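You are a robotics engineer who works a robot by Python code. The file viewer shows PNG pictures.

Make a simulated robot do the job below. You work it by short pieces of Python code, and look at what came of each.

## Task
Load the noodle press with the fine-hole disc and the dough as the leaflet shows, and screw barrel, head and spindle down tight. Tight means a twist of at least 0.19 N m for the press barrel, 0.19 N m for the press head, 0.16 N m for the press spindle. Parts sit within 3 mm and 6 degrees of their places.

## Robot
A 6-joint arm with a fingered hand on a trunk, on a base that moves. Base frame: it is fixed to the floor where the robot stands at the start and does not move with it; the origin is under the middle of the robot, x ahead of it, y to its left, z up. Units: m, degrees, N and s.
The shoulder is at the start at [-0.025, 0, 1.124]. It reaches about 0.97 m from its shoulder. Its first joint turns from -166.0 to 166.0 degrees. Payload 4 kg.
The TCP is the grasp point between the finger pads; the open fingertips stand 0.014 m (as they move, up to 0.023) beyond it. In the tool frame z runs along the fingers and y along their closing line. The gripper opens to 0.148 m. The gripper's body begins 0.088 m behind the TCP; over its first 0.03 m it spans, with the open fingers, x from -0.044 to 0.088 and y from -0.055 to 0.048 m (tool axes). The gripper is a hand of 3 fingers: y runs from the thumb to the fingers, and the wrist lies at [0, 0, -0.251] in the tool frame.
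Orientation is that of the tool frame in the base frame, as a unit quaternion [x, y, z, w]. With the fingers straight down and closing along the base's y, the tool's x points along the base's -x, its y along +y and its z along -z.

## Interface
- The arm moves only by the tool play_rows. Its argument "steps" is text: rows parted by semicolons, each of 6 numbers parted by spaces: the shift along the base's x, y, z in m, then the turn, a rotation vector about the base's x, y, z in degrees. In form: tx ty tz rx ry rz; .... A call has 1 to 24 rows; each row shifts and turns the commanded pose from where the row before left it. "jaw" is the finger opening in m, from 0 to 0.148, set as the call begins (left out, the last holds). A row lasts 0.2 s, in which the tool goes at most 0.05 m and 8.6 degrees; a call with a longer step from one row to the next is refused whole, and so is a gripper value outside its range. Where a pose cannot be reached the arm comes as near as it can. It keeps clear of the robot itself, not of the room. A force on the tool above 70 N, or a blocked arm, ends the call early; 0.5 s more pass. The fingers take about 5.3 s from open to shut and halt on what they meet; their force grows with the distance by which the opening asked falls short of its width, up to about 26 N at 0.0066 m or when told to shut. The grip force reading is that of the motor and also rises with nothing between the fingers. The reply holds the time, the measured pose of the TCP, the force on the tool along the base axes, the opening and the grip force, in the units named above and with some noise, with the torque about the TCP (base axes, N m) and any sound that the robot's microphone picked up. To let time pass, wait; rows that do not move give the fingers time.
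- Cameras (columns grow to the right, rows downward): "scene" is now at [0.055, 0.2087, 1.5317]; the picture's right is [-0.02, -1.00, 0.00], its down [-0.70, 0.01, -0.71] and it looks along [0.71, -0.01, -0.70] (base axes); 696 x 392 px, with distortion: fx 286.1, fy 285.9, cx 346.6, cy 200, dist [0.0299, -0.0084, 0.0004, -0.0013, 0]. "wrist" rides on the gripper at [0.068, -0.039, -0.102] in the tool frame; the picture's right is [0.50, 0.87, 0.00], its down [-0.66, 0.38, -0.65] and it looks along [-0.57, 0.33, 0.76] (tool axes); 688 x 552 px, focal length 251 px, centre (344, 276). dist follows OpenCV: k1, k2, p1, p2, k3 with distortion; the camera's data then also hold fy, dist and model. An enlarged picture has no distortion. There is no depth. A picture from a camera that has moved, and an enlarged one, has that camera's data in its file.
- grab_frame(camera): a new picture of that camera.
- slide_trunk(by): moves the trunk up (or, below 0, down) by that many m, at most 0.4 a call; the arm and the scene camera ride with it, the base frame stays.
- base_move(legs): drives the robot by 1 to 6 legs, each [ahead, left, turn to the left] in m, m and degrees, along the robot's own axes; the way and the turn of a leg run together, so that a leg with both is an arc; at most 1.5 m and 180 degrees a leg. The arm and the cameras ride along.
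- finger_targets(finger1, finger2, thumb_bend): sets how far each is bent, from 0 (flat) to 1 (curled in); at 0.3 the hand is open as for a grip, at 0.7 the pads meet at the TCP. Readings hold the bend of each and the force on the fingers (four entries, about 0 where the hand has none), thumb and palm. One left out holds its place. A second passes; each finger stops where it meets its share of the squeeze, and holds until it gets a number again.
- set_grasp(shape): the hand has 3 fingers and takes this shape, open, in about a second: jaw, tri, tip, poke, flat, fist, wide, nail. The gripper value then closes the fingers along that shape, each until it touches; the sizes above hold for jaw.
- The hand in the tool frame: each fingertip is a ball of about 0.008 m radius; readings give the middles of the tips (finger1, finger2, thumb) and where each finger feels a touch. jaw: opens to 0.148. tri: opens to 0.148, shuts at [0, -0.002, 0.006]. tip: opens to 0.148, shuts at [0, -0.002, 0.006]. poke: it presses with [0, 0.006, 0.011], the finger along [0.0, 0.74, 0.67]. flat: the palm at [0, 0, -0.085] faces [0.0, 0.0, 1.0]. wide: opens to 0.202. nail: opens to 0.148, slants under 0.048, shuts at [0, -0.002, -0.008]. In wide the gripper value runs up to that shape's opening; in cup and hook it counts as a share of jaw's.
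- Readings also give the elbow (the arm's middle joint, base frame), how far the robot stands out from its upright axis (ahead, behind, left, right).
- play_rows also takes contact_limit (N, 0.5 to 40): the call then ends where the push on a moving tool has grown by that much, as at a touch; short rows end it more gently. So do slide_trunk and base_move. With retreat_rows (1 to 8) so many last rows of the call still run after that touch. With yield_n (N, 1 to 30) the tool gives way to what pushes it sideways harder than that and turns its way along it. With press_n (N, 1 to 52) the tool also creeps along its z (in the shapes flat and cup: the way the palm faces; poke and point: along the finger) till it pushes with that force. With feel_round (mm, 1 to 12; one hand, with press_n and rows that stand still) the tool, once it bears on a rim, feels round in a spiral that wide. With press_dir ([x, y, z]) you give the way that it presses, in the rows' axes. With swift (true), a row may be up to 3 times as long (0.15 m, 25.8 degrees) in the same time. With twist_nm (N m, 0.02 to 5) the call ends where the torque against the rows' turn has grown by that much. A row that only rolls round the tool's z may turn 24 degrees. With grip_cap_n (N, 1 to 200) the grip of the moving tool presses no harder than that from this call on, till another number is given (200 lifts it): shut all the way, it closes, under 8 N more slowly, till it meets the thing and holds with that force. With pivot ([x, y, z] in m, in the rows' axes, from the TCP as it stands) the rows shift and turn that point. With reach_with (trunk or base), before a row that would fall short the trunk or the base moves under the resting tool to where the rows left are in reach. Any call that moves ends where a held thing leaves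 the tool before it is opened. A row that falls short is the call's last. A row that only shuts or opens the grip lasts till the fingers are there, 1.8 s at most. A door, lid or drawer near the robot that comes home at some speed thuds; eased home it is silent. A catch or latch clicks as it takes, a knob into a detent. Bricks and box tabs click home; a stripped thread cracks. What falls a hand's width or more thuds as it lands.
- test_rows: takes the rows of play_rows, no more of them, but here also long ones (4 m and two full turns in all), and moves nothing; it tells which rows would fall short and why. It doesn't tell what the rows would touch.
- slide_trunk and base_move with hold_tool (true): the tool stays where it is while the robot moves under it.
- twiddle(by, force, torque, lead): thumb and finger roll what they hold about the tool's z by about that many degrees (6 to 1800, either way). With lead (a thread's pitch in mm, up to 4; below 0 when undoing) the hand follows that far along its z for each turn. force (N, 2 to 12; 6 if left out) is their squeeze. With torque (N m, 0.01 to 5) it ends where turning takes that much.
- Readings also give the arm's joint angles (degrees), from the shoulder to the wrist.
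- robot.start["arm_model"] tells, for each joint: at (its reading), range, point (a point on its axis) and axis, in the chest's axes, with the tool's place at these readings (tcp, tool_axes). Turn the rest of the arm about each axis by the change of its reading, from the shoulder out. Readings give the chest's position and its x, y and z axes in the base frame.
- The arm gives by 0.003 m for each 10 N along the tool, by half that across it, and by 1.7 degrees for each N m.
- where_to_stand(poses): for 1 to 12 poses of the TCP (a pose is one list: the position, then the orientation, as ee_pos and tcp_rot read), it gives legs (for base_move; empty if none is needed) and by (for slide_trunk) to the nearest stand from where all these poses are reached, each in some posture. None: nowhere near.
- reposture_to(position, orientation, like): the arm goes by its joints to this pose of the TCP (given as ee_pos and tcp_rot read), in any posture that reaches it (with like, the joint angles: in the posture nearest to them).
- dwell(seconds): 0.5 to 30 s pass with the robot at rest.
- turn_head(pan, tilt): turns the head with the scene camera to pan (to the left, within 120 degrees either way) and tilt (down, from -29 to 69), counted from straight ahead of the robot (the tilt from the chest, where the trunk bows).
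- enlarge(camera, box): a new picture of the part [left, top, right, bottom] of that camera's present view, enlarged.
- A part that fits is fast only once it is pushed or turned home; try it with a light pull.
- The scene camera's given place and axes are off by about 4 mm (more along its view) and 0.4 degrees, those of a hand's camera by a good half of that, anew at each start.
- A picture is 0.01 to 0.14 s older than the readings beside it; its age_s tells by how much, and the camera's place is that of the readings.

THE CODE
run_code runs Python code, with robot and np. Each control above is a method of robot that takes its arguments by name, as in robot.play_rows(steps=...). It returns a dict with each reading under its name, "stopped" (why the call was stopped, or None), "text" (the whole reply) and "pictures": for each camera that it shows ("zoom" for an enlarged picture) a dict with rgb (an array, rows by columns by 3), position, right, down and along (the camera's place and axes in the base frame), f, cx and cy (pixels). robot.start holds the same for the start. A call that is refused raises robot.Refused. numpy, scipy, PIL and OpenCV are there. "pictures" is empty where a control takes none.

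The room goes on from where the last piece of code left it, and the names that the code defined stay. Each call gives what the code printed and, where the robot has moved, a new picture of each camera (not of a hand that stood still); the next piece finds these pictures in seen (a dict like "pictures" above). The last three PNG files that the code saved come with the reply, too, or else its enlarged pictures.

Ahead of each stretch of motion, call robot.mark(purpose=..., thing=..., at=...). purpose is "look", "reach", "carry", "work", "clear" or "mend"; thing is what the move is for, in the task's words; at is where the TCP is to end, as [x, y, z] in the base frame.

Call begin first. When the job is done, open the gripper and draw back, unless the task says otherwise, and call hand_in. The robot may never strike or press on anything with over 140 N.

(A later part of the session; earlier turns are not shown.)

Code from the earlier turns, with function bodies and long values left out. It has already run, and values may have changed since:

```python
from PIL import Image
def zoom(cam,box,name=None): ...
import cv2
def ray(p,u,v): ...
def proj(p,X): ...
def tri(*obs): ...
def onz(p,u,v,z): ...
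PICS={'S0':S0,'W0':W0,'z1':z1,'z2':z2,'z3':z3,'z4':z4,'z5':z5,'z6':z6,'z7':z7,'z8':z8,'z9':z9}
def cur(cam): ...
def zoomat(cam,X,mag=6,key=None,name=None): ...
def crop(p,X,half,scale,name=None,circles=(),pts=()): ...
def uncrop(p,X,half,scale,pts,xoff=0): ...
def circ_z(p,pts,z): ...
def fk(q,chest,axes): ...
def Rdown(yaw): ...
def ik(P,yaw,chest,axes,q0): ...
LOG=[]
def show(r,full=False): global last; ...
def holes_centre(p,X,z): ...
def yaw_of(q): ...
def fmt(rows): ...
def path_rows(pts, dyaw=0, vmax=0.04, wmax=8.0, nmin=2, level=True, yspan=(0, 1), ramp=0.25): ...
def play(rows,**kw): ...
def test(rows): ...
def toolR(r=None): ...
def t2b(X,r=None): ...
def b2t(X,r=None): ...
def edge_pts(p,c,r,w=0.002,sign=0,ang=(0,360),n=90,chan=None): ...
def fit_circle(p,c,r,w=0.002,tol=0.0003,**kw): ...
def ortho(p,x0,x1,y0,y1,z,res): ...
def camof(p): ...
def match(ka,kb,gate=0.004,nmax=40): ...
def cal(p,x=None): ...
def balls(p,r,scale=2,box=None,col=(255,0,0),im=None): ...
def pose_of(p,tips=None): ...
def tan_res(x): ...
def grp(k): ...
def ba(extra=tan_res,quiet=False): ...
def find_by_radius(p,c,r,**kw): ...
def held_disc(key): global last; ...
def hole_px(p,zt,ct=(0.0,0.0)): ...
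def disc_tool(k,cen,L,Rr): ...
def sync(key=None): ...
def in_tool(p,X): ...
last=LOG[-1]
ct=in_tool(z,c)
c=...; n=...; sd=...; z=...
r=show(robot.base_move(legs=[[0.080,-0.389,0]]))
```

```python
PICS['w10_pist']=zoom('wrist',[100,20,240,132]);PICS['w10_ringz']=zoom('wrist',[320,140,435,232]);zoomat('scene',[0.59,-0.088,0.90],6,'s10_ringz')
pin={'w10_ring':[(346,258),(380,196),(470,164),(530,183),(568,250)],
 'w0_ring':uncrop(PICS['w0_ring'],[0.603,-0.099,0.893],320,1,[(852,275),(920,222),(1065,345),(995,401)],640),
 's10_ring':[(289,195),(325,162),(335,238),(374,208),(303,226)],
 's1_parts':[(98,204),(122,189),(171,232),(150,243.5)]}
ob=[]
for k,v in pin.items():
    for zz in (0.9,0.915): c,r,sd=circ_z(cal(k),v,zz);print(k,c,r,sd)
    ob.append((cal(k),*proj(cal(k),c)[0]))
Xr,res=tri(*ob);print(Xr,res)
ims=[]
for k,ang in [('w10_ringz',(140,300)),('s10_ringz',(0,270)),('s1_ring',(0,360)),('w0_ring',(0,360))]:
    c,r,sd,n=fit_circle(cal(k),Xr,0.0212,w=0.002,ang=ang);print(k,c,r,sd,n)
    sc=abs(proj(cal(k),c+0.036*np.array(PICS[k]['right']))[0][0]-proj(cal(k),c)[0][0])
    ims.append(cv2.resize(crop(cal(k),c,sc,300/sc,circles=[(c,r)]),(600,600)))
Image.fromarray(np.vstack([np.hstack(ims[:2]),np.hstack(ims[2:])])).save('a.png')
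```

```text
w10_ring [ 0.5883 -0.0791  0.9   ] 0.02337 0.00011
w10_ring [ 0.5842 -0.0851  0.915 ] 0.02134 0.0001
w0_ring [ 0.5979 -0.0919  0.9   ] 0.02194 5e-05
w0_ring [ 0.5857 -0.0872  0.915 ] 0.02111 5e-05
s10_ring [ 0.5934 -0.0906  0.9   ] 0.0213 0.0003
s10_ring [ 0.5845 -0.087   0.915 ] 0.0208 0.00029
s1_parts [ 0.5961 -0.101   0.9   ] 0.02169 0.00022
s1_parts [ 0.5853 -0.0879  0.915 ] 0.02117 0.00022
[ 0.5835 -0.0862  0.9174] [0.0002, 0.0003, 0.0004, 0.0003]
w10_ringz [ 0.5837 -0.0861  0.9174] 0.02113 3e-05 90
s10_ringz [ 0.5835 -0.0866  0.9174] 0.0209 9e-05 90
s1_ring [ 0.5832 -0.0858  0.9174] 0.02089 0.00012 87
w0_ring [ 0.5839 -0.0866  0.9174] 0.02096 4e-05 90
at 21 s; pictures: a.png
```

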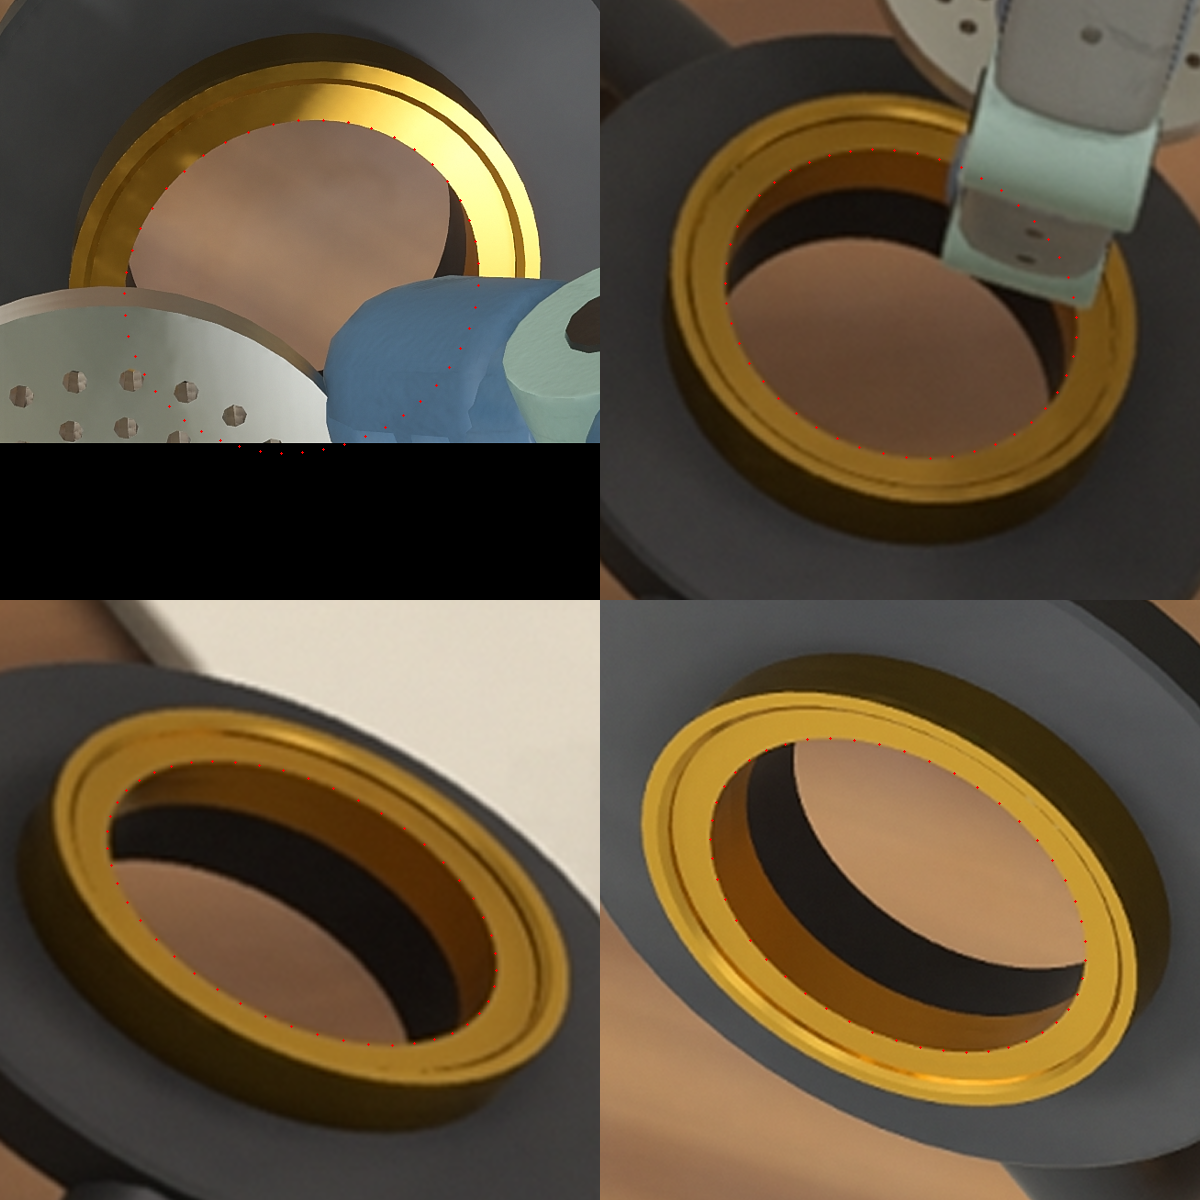

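```python
p=PICS['w10_ringz'];c,sd,n=find_by_radius(cal(p),Xr,0.021,ang=(140,300));rt=in_tool(p,c);print(c,rt)
print('outer',fit_circle(cal(p),c+[0,0,0.001],0.0277,w=0.001,ang=(140,290),sign=-1))
def goal_for(obj_t,want_t):
    return np.array(last['ee_pos'])+toolR()@(np.array(obj_t)-np.array(want_t))
G=goal_for(rt,[0.0003,-0.0002,0.020]);print(G)
robot.mark(purpose='carry',thing='fine-hole disc',at=[float(G[0]),float(G[1]),float(G[2]-0.0065)])
r=play(path_rows([G+[0,0,0.022],G],vmax=0.012))
z=zoom('wrist',[242,150,438,307]);PICS['w11']=z;s=zoomat('scene',[0.584,-0.086,0.92],6,'s11')
pc=cal(z);ps=pose_of(z);c0=t2b([0.0003,-0.0002,0.020],ps)
for dz in(-0.001,0,0.001):
    a1=fit_circle(pc,c0+[0,0,dz],0.021,w=0.002,ang=(180,260));a2=fit_circle(pc,c0+[0,0,dz+0.001],0.0277,w=0.0015,ang=(160,280),sign=-1)
    print(in_tool(z,a1[0]),a1[1:],in_tool(z,a2[0]),a2[1:])
crop(pc,c0,280,2,'a.png',circles=[(c0,0.021),(c0+[0,0,0.001],0.0277)]);crop(cal(s),Xr+[0,0,0.006],100,5,'b.png');
```

```text
[ 0.5835 -0.0865  0.9183] [0.0116 0.0187 0.0555]
outer (array([ 0.5837, -0.0861,  0.9193]), 0.02778, 2e-05, 90)
[ 0.5844 -0.0862  0.9384]
time: 22.2 | ee_pos: [0.584, -0.0856, 0.9367] | tcp_rot: [-0.082, 0.997, 0.001, 0.0] | ft_force: [0.6, -0.5, 0.6] | wrist_torque: [-0.02, -0.01, -0.04] | width: 0.0451 | finger_force: 7.1 | finger forces: [5.2, 5.3, 0.0, 0.1, 6.0, 0.0] | fingertips: [[0.0262, 0.0151, 0.006], [-0.0252, 0.015, 0.0051], [0.0, -0.0302, 0.0063]] | touch: [[0.0216, 0.0119, 0.0053], [-0.0214, 0.0119, 0.0051], [-0.0006, -0.0246, 0.0053]] | joint angles: [-7.8, 19.8, 0.0, 115.2, -1.8, 37.4, -90.7] | joints allow a turn about the tool's z of: [260.0, -80.0]
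[-0.0013  0.0008  0.021 ] (0.02151, 2e-05, 90) [-0.002   0.0013  0.02  ] (0.02866, 7e-05, 84)
[-0.0008  0.0005  0.02  ] (0.02132, 2e-05, 90) [-0.0012  0.0008  0.019 ] (0.0282, 9e-05, 85)
[-0.0002  0.0002  0.019 ] (0.02114, 2e-05, 90) [-0.001   0.0007  0.018 ] (0.0283, 0.0001, 84)
at 22 s; pictures: scene, wrist, a.png, b.png
```

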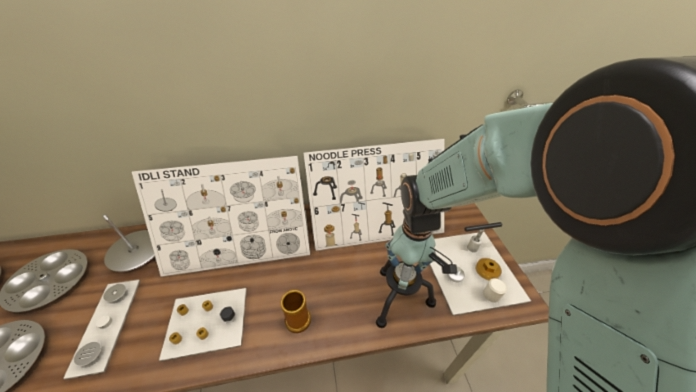

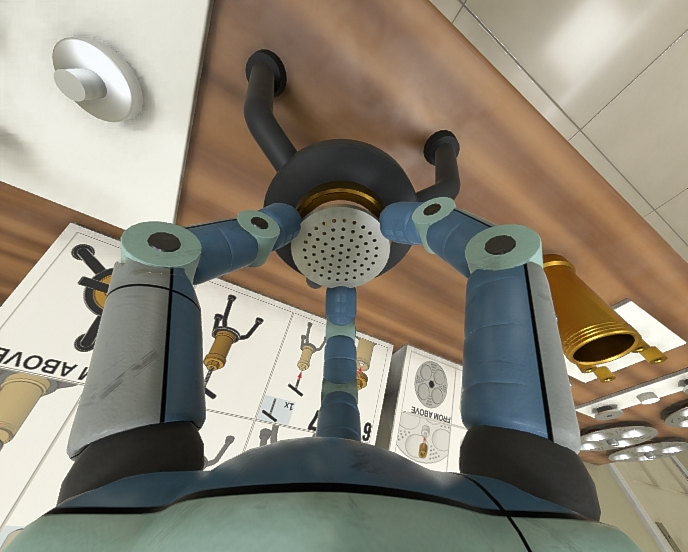

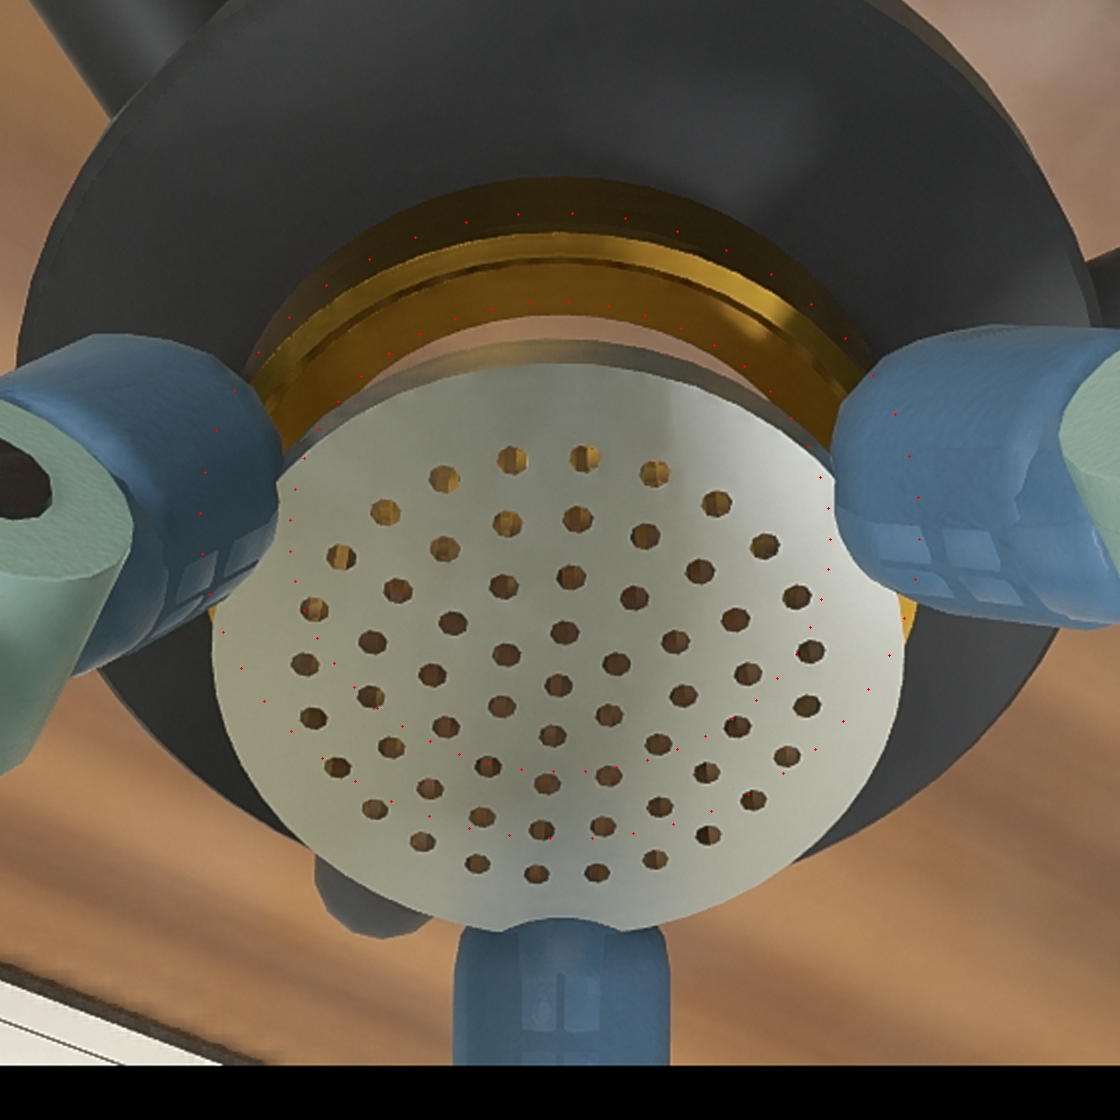

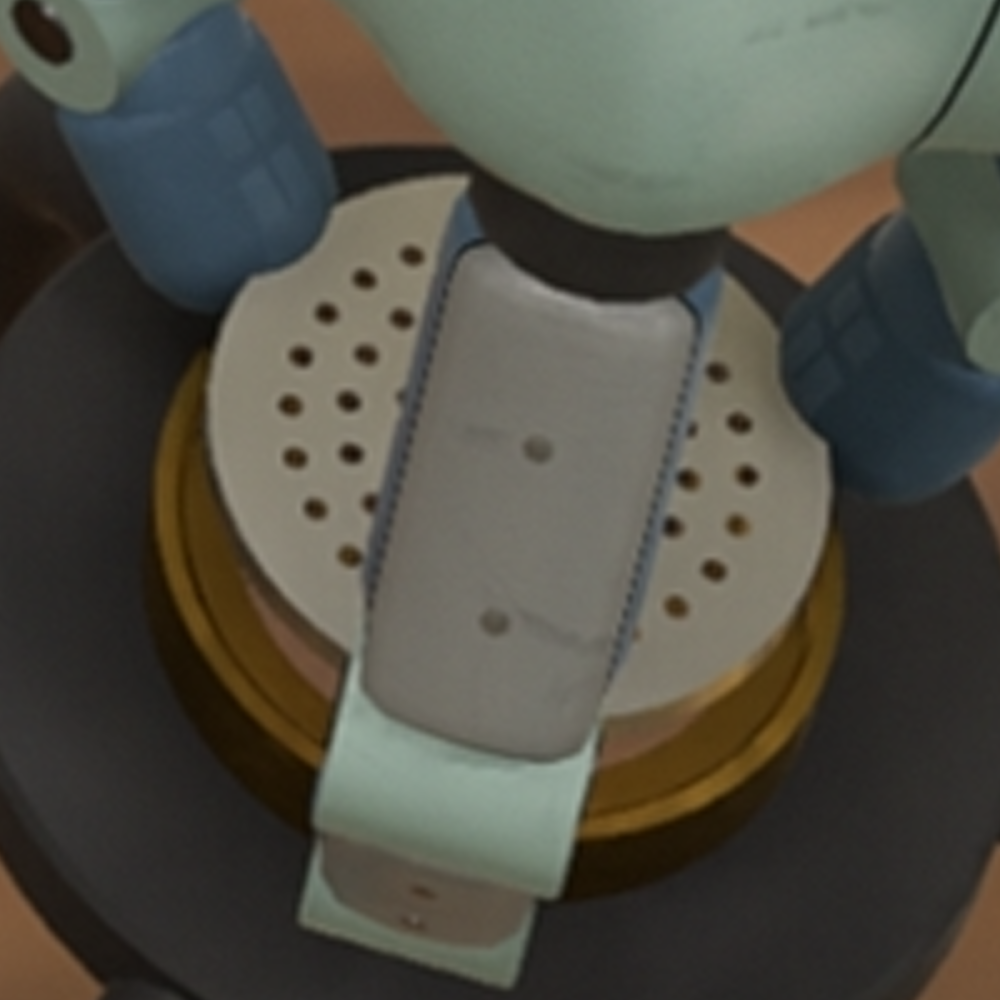

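```python
r=play([[0,0,-0.002,0,0,0],[0,0,-0.0015,0,0,0],[0,0,-0.001,0,0,0],[0,0,-0.001,0,0,0],[0,0,-0.0007,0,0,0]],contact_limit=2.0)
z=zoom('wrist',[242,130,438,287]);PICS['w12']=z;s=zoomat('scene',[0.584,-0.086,0.92],6,'s12')
pc=cal(z);ps=pose_of(z);zt_=0.0183-(0.9367-r['ee_pos'][2]);c0=t2b([0.0003,-0.0002,zt_],ps)
pl=fit_circle(cal('w10_ring'),c+[0,0,-0.0085],0.0445,w=0.002,ang=(130,300),sign=1);print('plate ref',pl,in_tool(PICS['w10_ring'],pl[0])-rt)
for dz in(-0.001,0,0.001):
    a2=fit_circle(pc,c0+[0,0,dz+0.001],0.0277,w=0.0015,ang=(175,265),sign=-1)
    print(in_tool(z,a2[0]),a2[1:])
crop(pc,c0,320,1.7,'a.png',circles=[(c0,0.021),(c0+[0,0,0.001],0.02778)]);crop(cal(s),Xr+[0,0,0.006],100,5,'b.png');
```

```text
time: 23.9 | ee_pos: [0.5843, -0.0862, 0.9341] | tcp_rot: [-0.082, 0.997, 0.0, -0.001] | ft_force: [-1.2, 0.4, 0.8] | wrist_torque: [0.04, 0.05, -0.03] | width: 0.0456 | finger_force: 7.3 | finger forces: [6.8, 5.4, 0.0, 0.1, 5.9, 0.0] | fingertips: [[0.0262, 0.0151, 0.006], [-0.0252, 0.015, 0.0051], [0.0, -0.0302, 0.0063]] | touch: [[0.0223, 0.0126, 0.0064], [-0.0206, 0.0123, 0.0052], [0.0001, -0.0239, 0.0059]] | joint angles: [-7.8, 20.3, 0.0, 115.2, -1.7, 37.0, -90.7] | joints allow a turn about the tool's z of: [260.0, -80.0] | stopped in row 5: the force on the tool changed by as much as was asked; the commanded pose now lies on the row's line, as far along as the tool got
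plate ref (array([ 0.583 , -0.087 ,  0.9098]), 0.04375, 0.00014, 48) [ 0.0006 -0.0005  0.0085]
[-0.0014  0.0007  0.0157] (0.0283, 3e-05, 90)
[-0.0008  0.0004  0.0147] (0.02806, 3e-05, 90)
[-0.0002  0.0001  0.0137] (0.02779, 3e-05, 90)
at 24 s; pictures: scene, wrist, a.png, b.png
```

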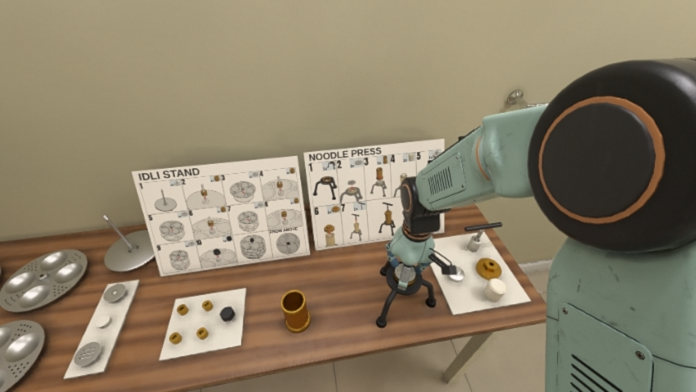

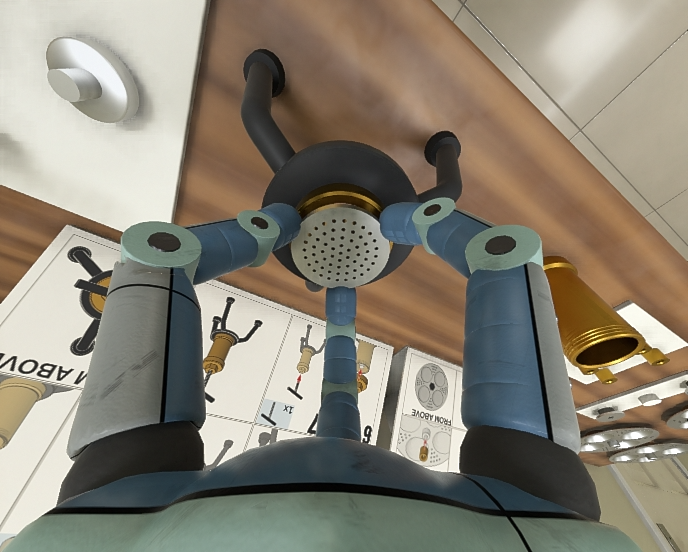

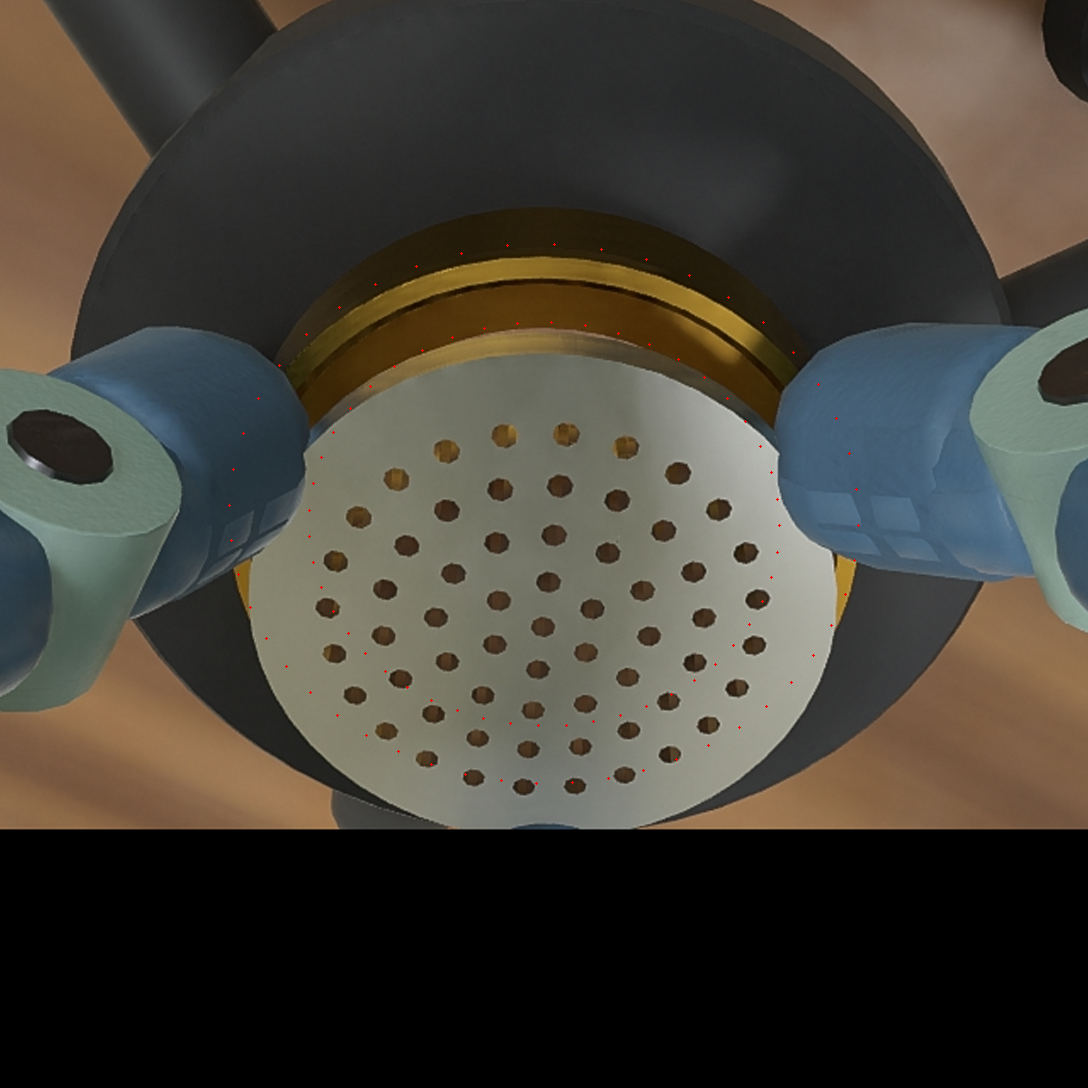

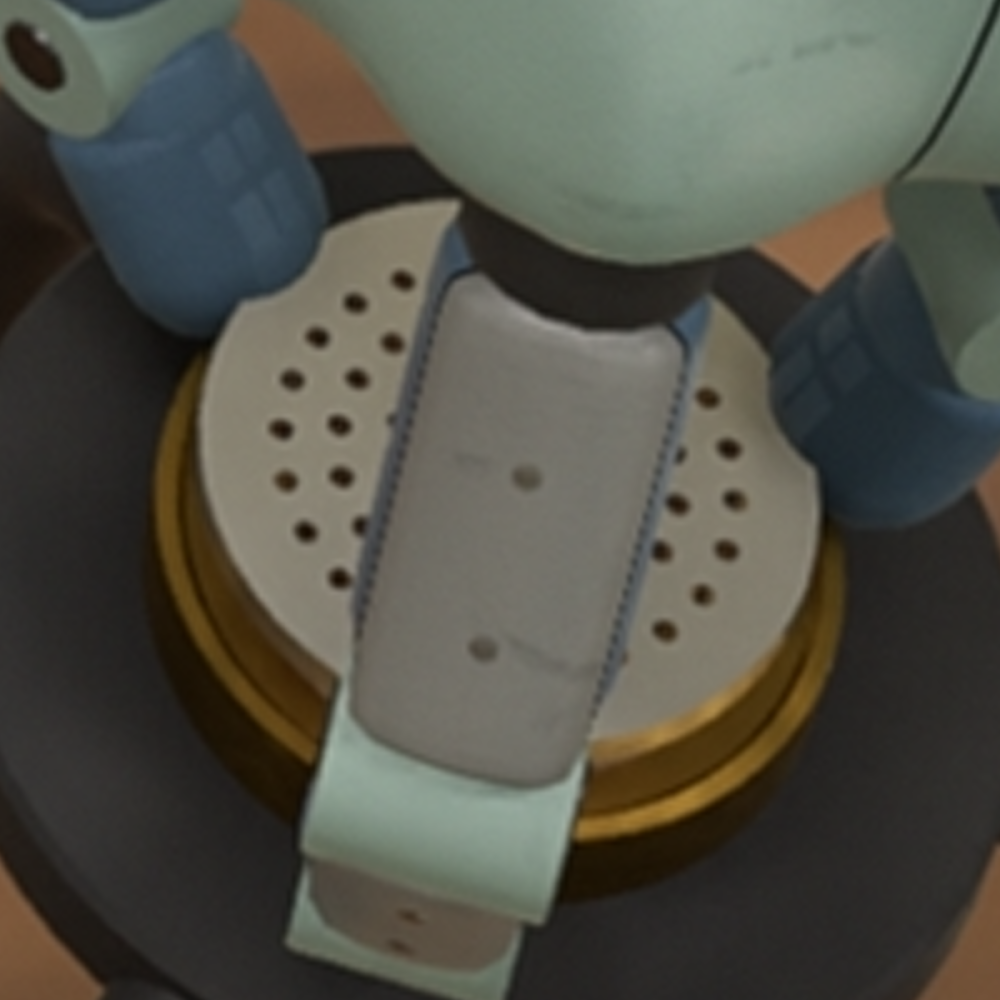

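```python
r=play([[0.0005,0.0004,-0.0006,0,0,0]],jaw=0,grip_cap_n=3)
z=zoom('wrist',[242,140,438,297]);pc=cal(z);ps=pose_of(z)
c1,sd,n=find_by_radius(pc,t2b([0,0,0.0135],ps),0.02778,w=0.0012,ang=(175,265),sign=-1);c2,sd2,n2=find_by_radius(pc,t2b([0.0003,-0.0002,0.003],ps),0.0243,ang=(-45,125))
print(in_tool(z,c1),sd,n,in_tool(z,c2),sd2,n2)
robot.mark(purpose='clear',thing='fine-hole disc',at=[0.584,-0.086,0.96])
r=play([[0,0,0,0,0,0]],jaw=0.055)
z=zoom('wrist',[242,140,438,297]);PICS['w13']=z;s=zoomat('scene',[0.584,-0.086,0.92],6,'s13')
crop(cal(z),Xr,280,2,'a.png');crop(cal(s),Xr+[0,0,0.006],100,5,'b.png');
```

```text
time: 24.6 | ee_pos: [0.5844, -0.0863, 0.934] | tcp_rot: [-0.082, 0.997, 0.0, -0.001] | ft_force: [-0.6, -0.1, 0.8] | wrist_torque: [0.0, 0.04, -0.02] | width: 0.046 | finger_force: 3.3 | finger forces: [4.1, 3.2, 0.0, 0.0, 3.4, 0.0] | fingertips: [[0.0262, 0.0151, 0.006], [-0.0257, 0.015, 0.0053], [0.0, -0.0302, 0.0063]] | touch: [[0.0207, 0.0129, 0.0076], [-0.021, 0.0115, 0.0057], [-0.0003, -0.0232, 0.0057]] | joint angles: [-7.8, 20.3, 0.0, 115.2, -1.8, 36.9, -90.7] | joints allow a turn about the tool's z of: [260.0, -80.0]
[-0.0002  0.0002  0.0136] 3e-05 90 [ 0.0004 -0.0005  0.003 ] 5e-05 80
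time: 25.5 | ee_pos: [0.5845, -0.0863, 0.9339] | tcp_rot: [-0.082, 0.997, 0.001, 0.0] | ft_force: [-0.5, -0.2, -0.2] | mean force: [-0.12, -0.05, 0.09] | wrist_torque: [-0.02, 0.01, -0.01] | width: 0.0542 | finger_force: 0.1 | finger forces: [0.1, 0.0, 0.0, 0.0, 0.0, 0.0] | fingertips: [[0.0292, 0.0165, 0.006], [-0.0299, 0.0175, 0.0059], [0.0005, -0.035, 0.0066]] | joint angles: [-7.8, 20.3, 0.0, 115.3, -1.8, 36.9, -90.7] | joints allow a turn about the tool's z of: [260.0, -80.0]
at 26 s; pictures: scene, wrist, a.png, b.png
```

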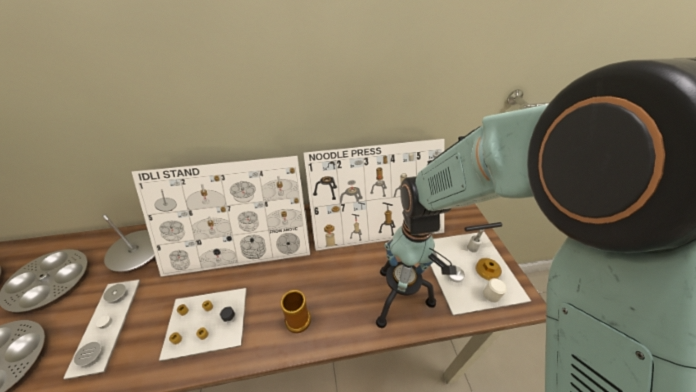

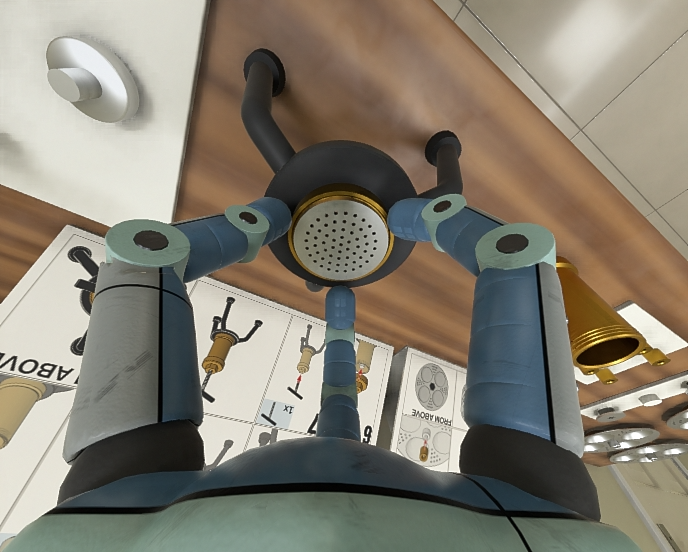

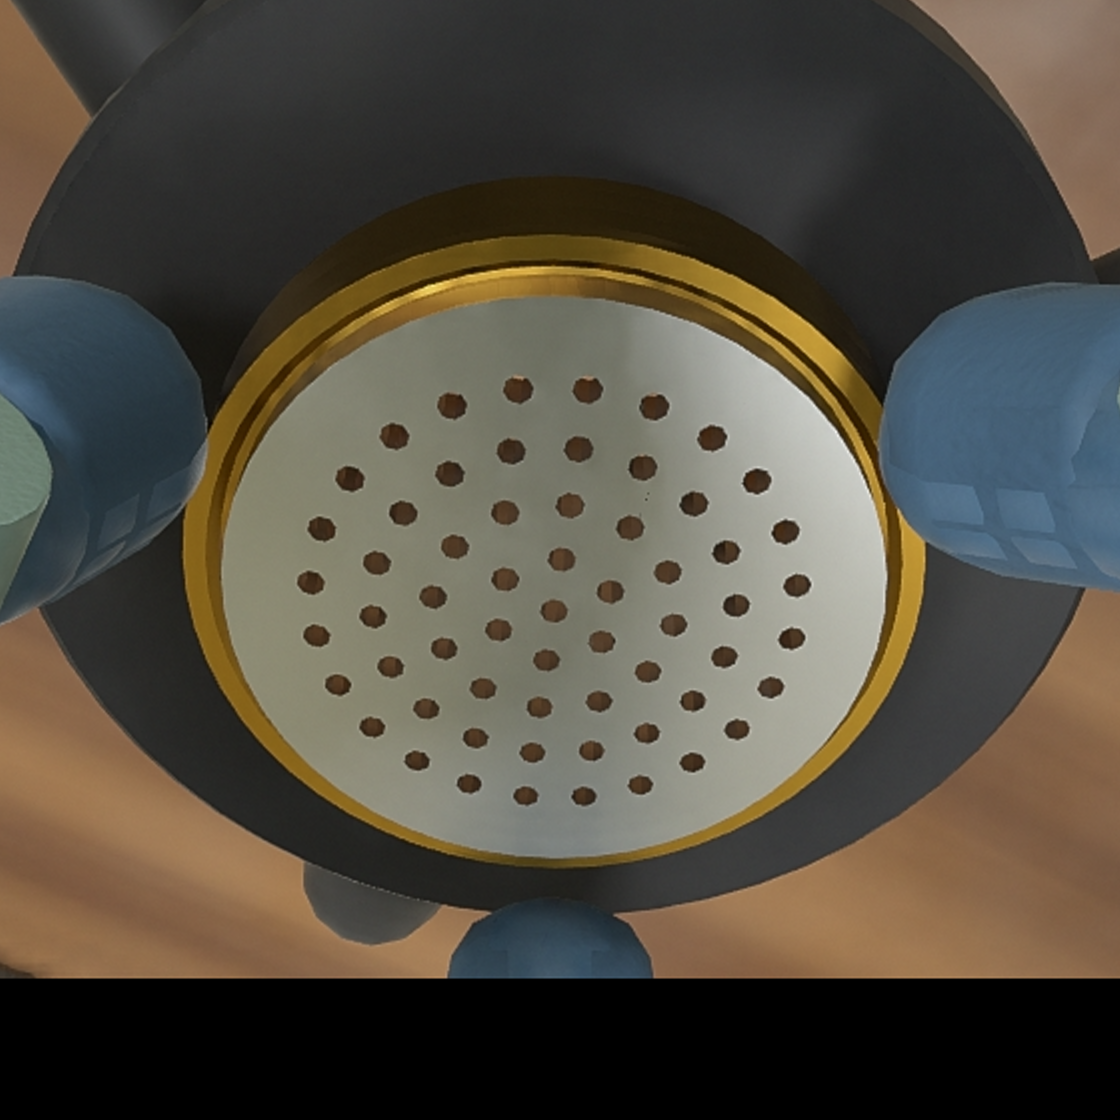

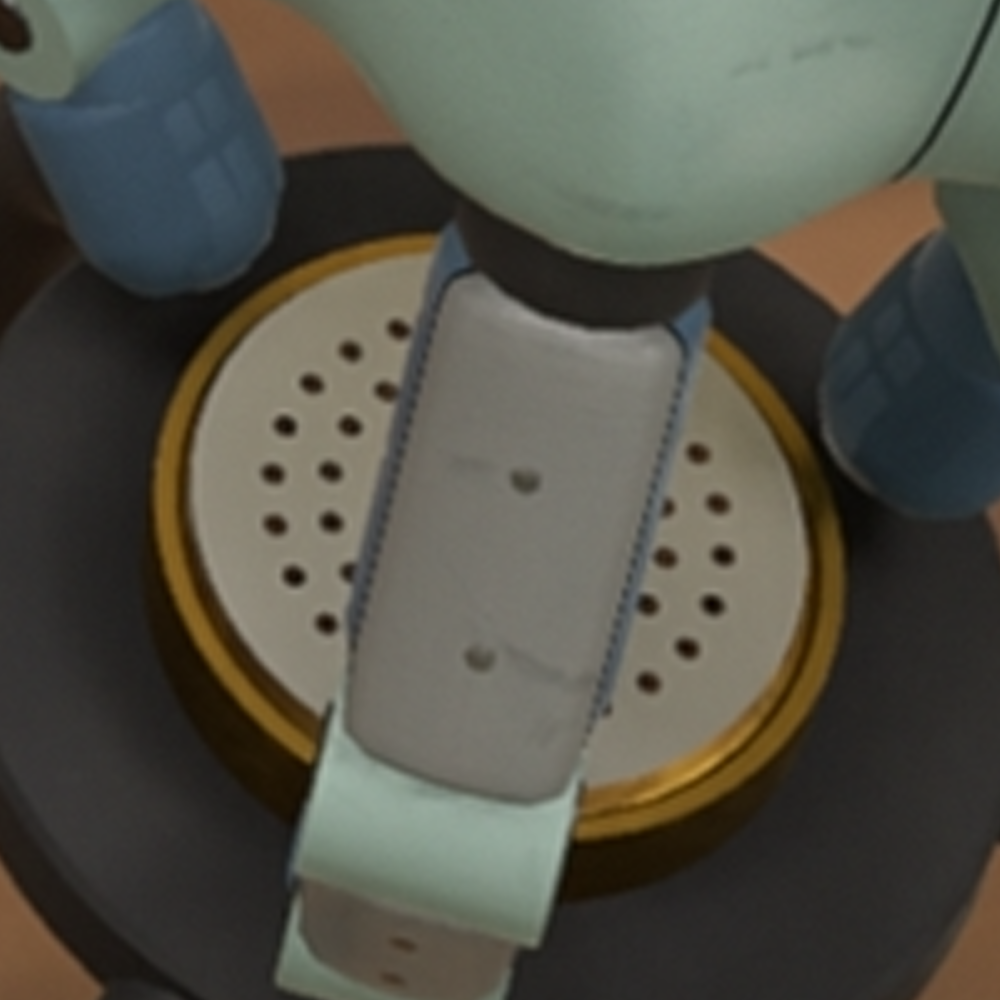

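```python
pc=cal(z);ps=pose_of(z)
c1,sd,n=find_by_radius(pc,t2b([0,0,0.0135],ps),0.02778,w=0.0012,sign=-1);c2,sd2,n2=find_by_radius(pc,t2b([0,0,0.0115],ps),0.0243,w=0.001)
print(in_tool(z,c1),sd,n,in_tool(z,c2),sd2,n2)
RING_T=in_tool(z,c1);RING=t2b(RING_T);print('ring top (ee frame)',RING)
def multi(keys,c,r,w=0.003,ang={},show_=None,half=None,**kw):
    for it in range(2):
        ob=[];rs=[];cs=[]
        for k in keys:
            c1,r1,sd,n=fit_circle(cal(k),c,r,w=w if it==0 else w/2,ang=ang.get(k,(0,360)),**kw);ob.append((cal(k),*proj(cal(k),c1)[0]));rs.append(r1);cs.append((c1,r1,n))
        c,res=tri(*ob);r=float(np.median(rs))
    print('centre',c,'res',res,'r',rs,[x[2] for x in cs])
    if show_:
        ims=[]
        for k,(c1,r1,n) in zip(keys,cs):
            sc=abs(proj(cal(k),c1+(half or 1.7*r)*np.array(PICS[k]['right']))[0][0]-proj(cal(k),c1)[0][0]);ims.append(cv2.resize(crop(cal(k),c1,sc,200/sc,circles=[(c1,r1)]),(400,400)))
        Image.fromarray(np.hstack(ims)).save(show_)
    return c,r
print(tri((cal('z8'),573,110),(cal('z9'),345,393)))
B0,_=tri((cal('z8'),573,110),(cal('z9'),345,393))
BT,br=multi(['s0_barrel','w1_barrel','w9_barrel','s10_barrel'],B0,0.023,show_='a.png',sign=1)
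print(fit_circle(cal('w9_barrel'),BT+[0,0,0.0005],0.0273,w=0.0015,sign=-1),fit_circle(cal('w1_barrel'),BT+[0,0,0.0005],0.0273,w=0.0015,sign=-1))
PICS['w13_barrel']=zoom('wrist',[530,245,688,385])
crop(cal('w13_barrel'),[BT[0],BT[1],0.865],330,1.5,'b.png',circles=[([BT[0],BT[1],0.802],0.032),([BT[0],BT[1],BT[2]-0.01],0.0272)]);
```

```text
[-0.0001  0.0002  0.0137] 8e-05 87 [ 0.0007 -0.0002  0.0099] 3e-05 90
ring top (ee frame) [ 0.5846 -0.0861  0.9202]
(array([0.5282, 0.1795, 0.904 ]), [0.0, 0.0])
centre [0.5295 0.1797 0.9031] res [0.0006, 0.0013, 0.0014, 0.0006] r [0.02353, 0.02379, 0.02406, 0.02499] [73, 70, 65, 90]
(array([0.5297, 0.1791, 0.9036]), 0.02697, 0.00017, 51) (array([0.5297, 0.1807, 0.9036]), 0.02707, 4e-05, 90)
at 26 s; pictures: a.png, b.png
```

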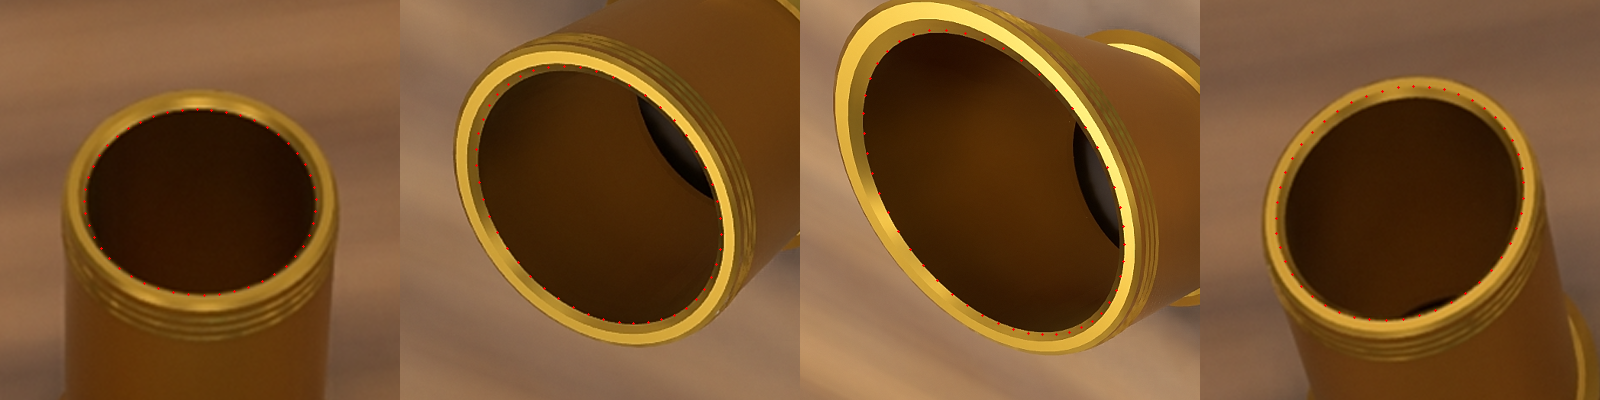

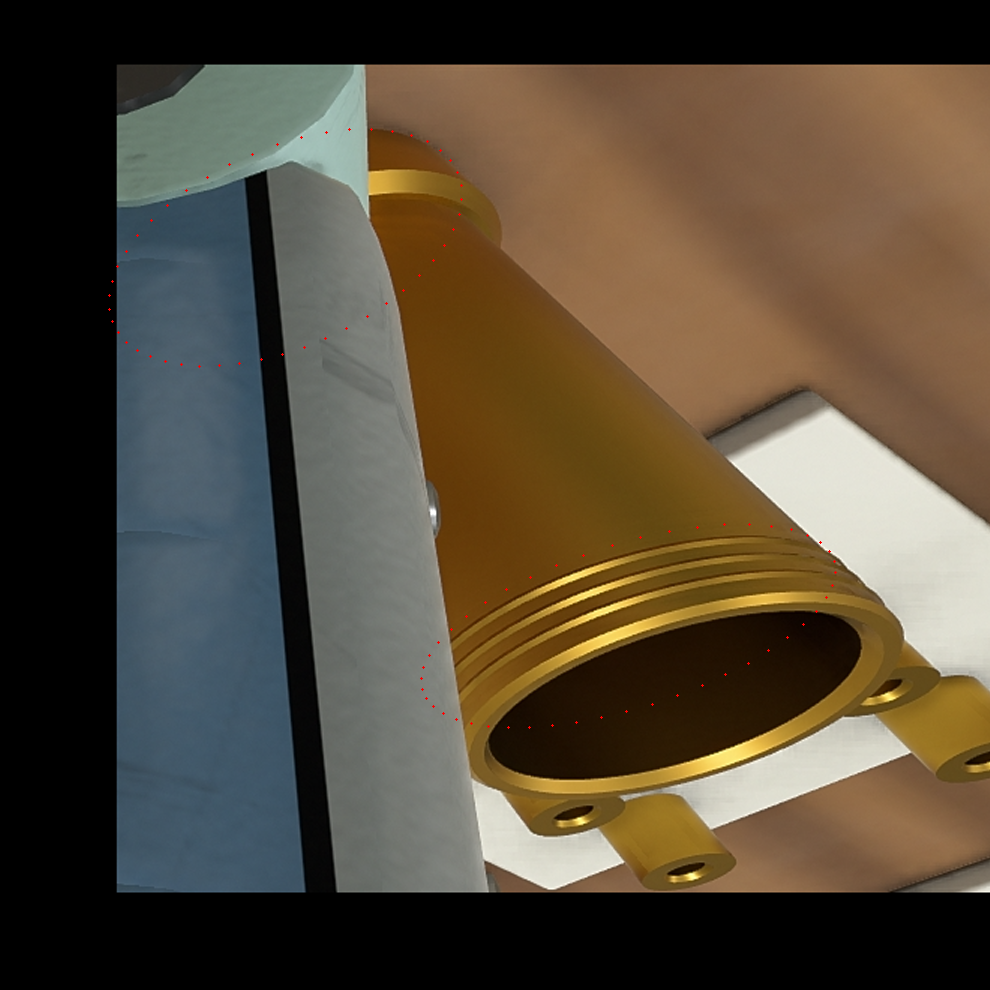

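```python
G=np.array([0.530,0.180,0.876])
rows=path_rows([[0.584,-0.083,0.985],[0.530,0.180,0.995],[0.530,0.180,0.93],G],dyaw=85-yaw_of(last['tcp_rot']),vmax=0.04,yspan=(0.04,0.85))
print(len(rows));print((np.array(last['ee_pos'])+np.cumsum(rows[:,:3],0)).round(3))
t=test(rows)
if t.startswith('every'):
    robot.mark(purpose='reach',thing='press barrel',at=G.tolist())
    r=play(rows,jaw=0.072)
    z=zoomat('wrist',[0.53,0.18,0.9036],2.2,'w14');pc=cal(z);ps=pose_of(z)
    c1,sd,n=find_by_radius(pc,t2b([0,0,-0.0276],ps),0.02707,w=0.002,sign=-1);print(in_tool(z,c1),sd,n)
    crop(pc,c1,280,2,'a.png',circles=[(c1,0.02707),(c1-[0,0,0.1015],0.032)]);
```

```text
16
[[ 0.584 -0.086  0.938]
 [ 0.584 -0.082  0.949]
 [ 0.581 -0.068  0.964]
 [ 0.576 -0.043  0.976]
 [ 0.569 -0.012  0.984]
 [ 0.563  0.02   0.988]
 [ 0.556  0.052  0.99 ]
 [ 0.55   0.083  0.991]
 [ 0.543  0.115  0.99 ]
 [ 0.537  0.147  0.986]
 [ 0.531  0.176  0.973]
 [ 0.53   0.18   0.941]
 [ 0.53   0.18   0.913]
 [ 0.53   0.18   0.892]
 [ 0.53   0.18   0.88 ]
 [ 0.53   0.18   0.876]]
TEST every row is in reach
fingertips at the last pose, as now bent (base frame): [[0.511, 0.152, 0.869], [0.515, 0.212, 0.869], [0.565, 0.177, 0.869]]
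time: 29.2 | ee_pos: [0.5318, 0.1805, 0.8765] | tcp_rot: [-0.676, 0.736, -0.01, 0.007] | ft_force: [1.8, -0.2, 6.1] | wrist_torque: [-0.18, -0.72, -0.01] | width: 0.0798 | finger_force: 0.1 | finger forces: [0.0, 0.0, 0.0, 0.0, 16.8, 0.0] | fingertips: [[0.0385, 0.0223, 0.0057], [-0.0374, 0.0226, 0.006], [0.0002, -0.0519, 0.0056]] | touch: [-, -, [-0.0007, -0.0473, 0.0088]] | joint angles: [-40.7, 34.3, 0.0, 104.2, -10.5, 35.3, -126.5] | joints allow a turn about the tool's z of: [300.0, -40.0]
[ 0.0026 -0.0006 -0.0309] 0.00015 26
at 30 s; pictures: scene, wrist, a.png
```

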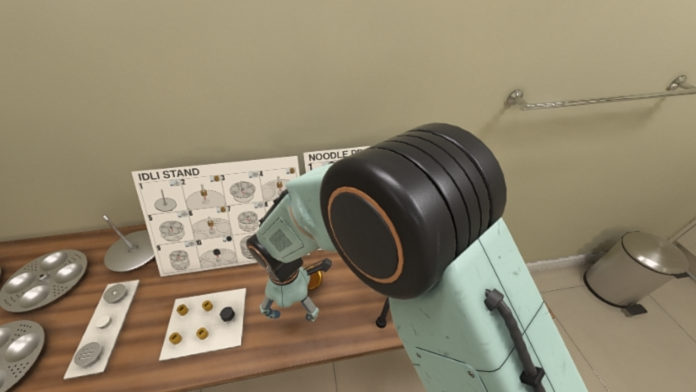

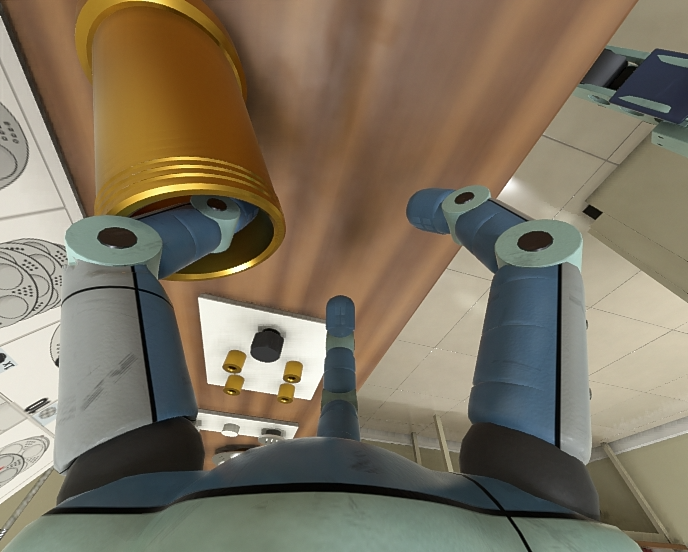

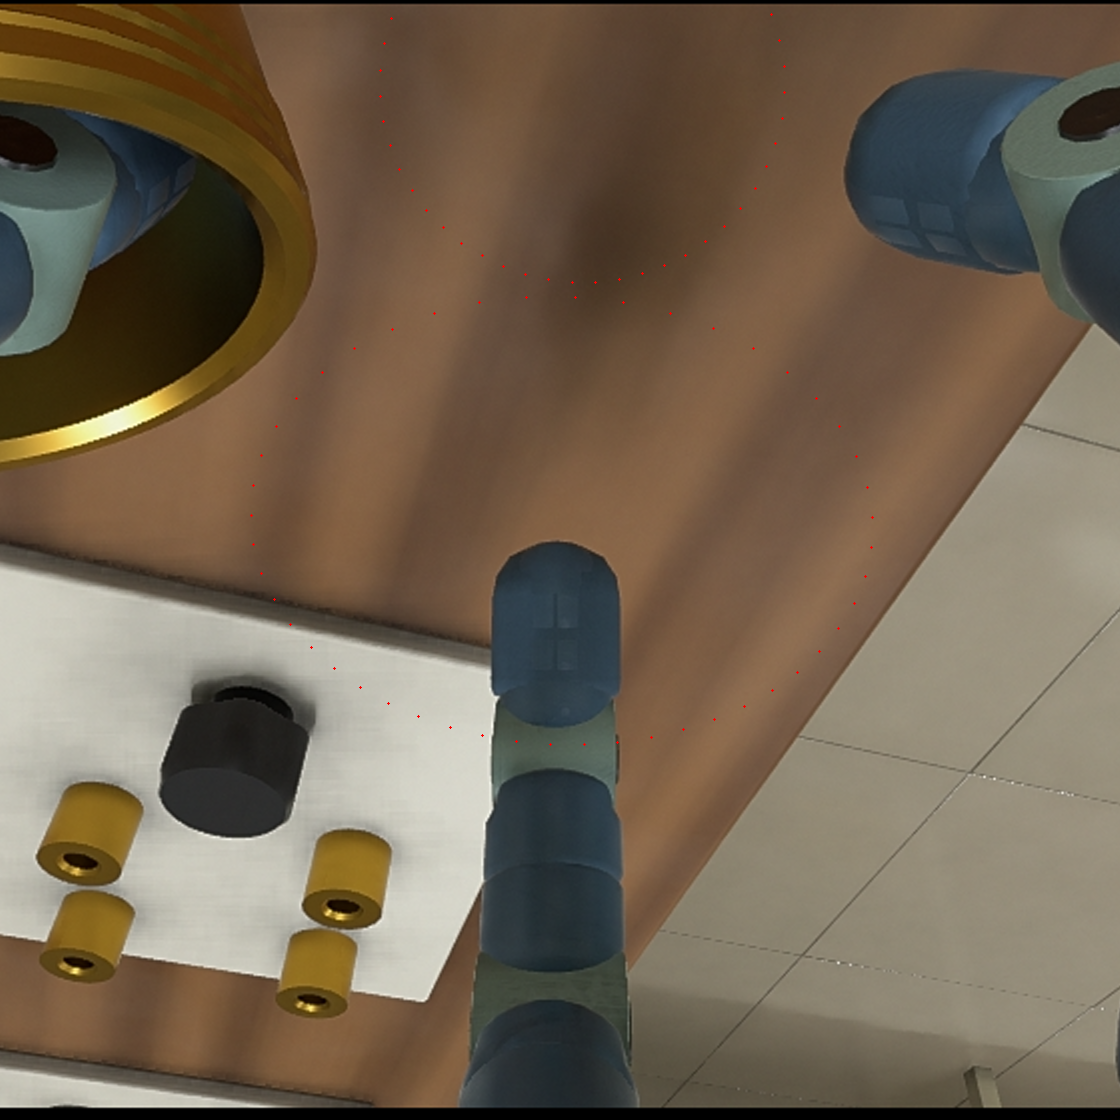

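```python
print(last['text'])
PICS['W14']=cur('wrist');z=zoom('wrist',[10,0,380,297]);PICS['w14b']=z
Image.fromarray(cv2.resize(z['rgb'],None,fx=2,fy=2,interpolation=cv2.INTER_CUBIC)).save('a.png')
s=zoomat('scene',[0.57,0.18,0.86],5,'s14');Image.fromarray(cv2.resize(s['rgb'],None,fx=2,fy=2,interpolation=cv2.INTER_CUBIC)).save('b.png')
```

```text
time: 29.2
ee_pos: [0.5318, 0.1805, 0.8765]
tcp_rot: [-0.676, 0.736, -0.01, 0.007]
ft_force: [1.8, -0.2, 6.1]
wrist_torque: [-0.18, -0.72, -0.01]
width: 0.0798
finger_force: 0.1
shape: jaw
bend: [0.51, 0.51, 0.47]
finger forces: [0.0, 0.0, 0.0, 0.0, 16.8, 0.0]
fingertips: [[0.0385, 0.0223, 0.0057], [-0.0374, 0.0226, 0.006], [0.0002, -0.0519, 0.0056]]
touch: [-, -, [-0.0007, -0.0473, 0.0088]]
joint angles: [-40.7, 34.3, 0.0, 104.2, -10.5, 35.3, -126.5]
elbow: [0.363, 0.015, 1.3849]
joints allow a turn about the tool's z of: [300.0, -40.0]
trunk travel left (down, up): [-0.274, 0.043]
robot x, y, heading: [0.1679, -0.1421, -0.4]
stands out: [0.443, 0.279, 0.398, 0.26]
chest position: [0.1108, -0.1424, 1.1275]
chest axes: [[0.9911, -0.0077, -0.1332], [0.0078, 1.0, 0.0002], [0.1332, -0.0012, 0.9911]]
head pan, tilt: [-0.9, 44.5]
at 30 s; pictures: a.png, b.png
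```

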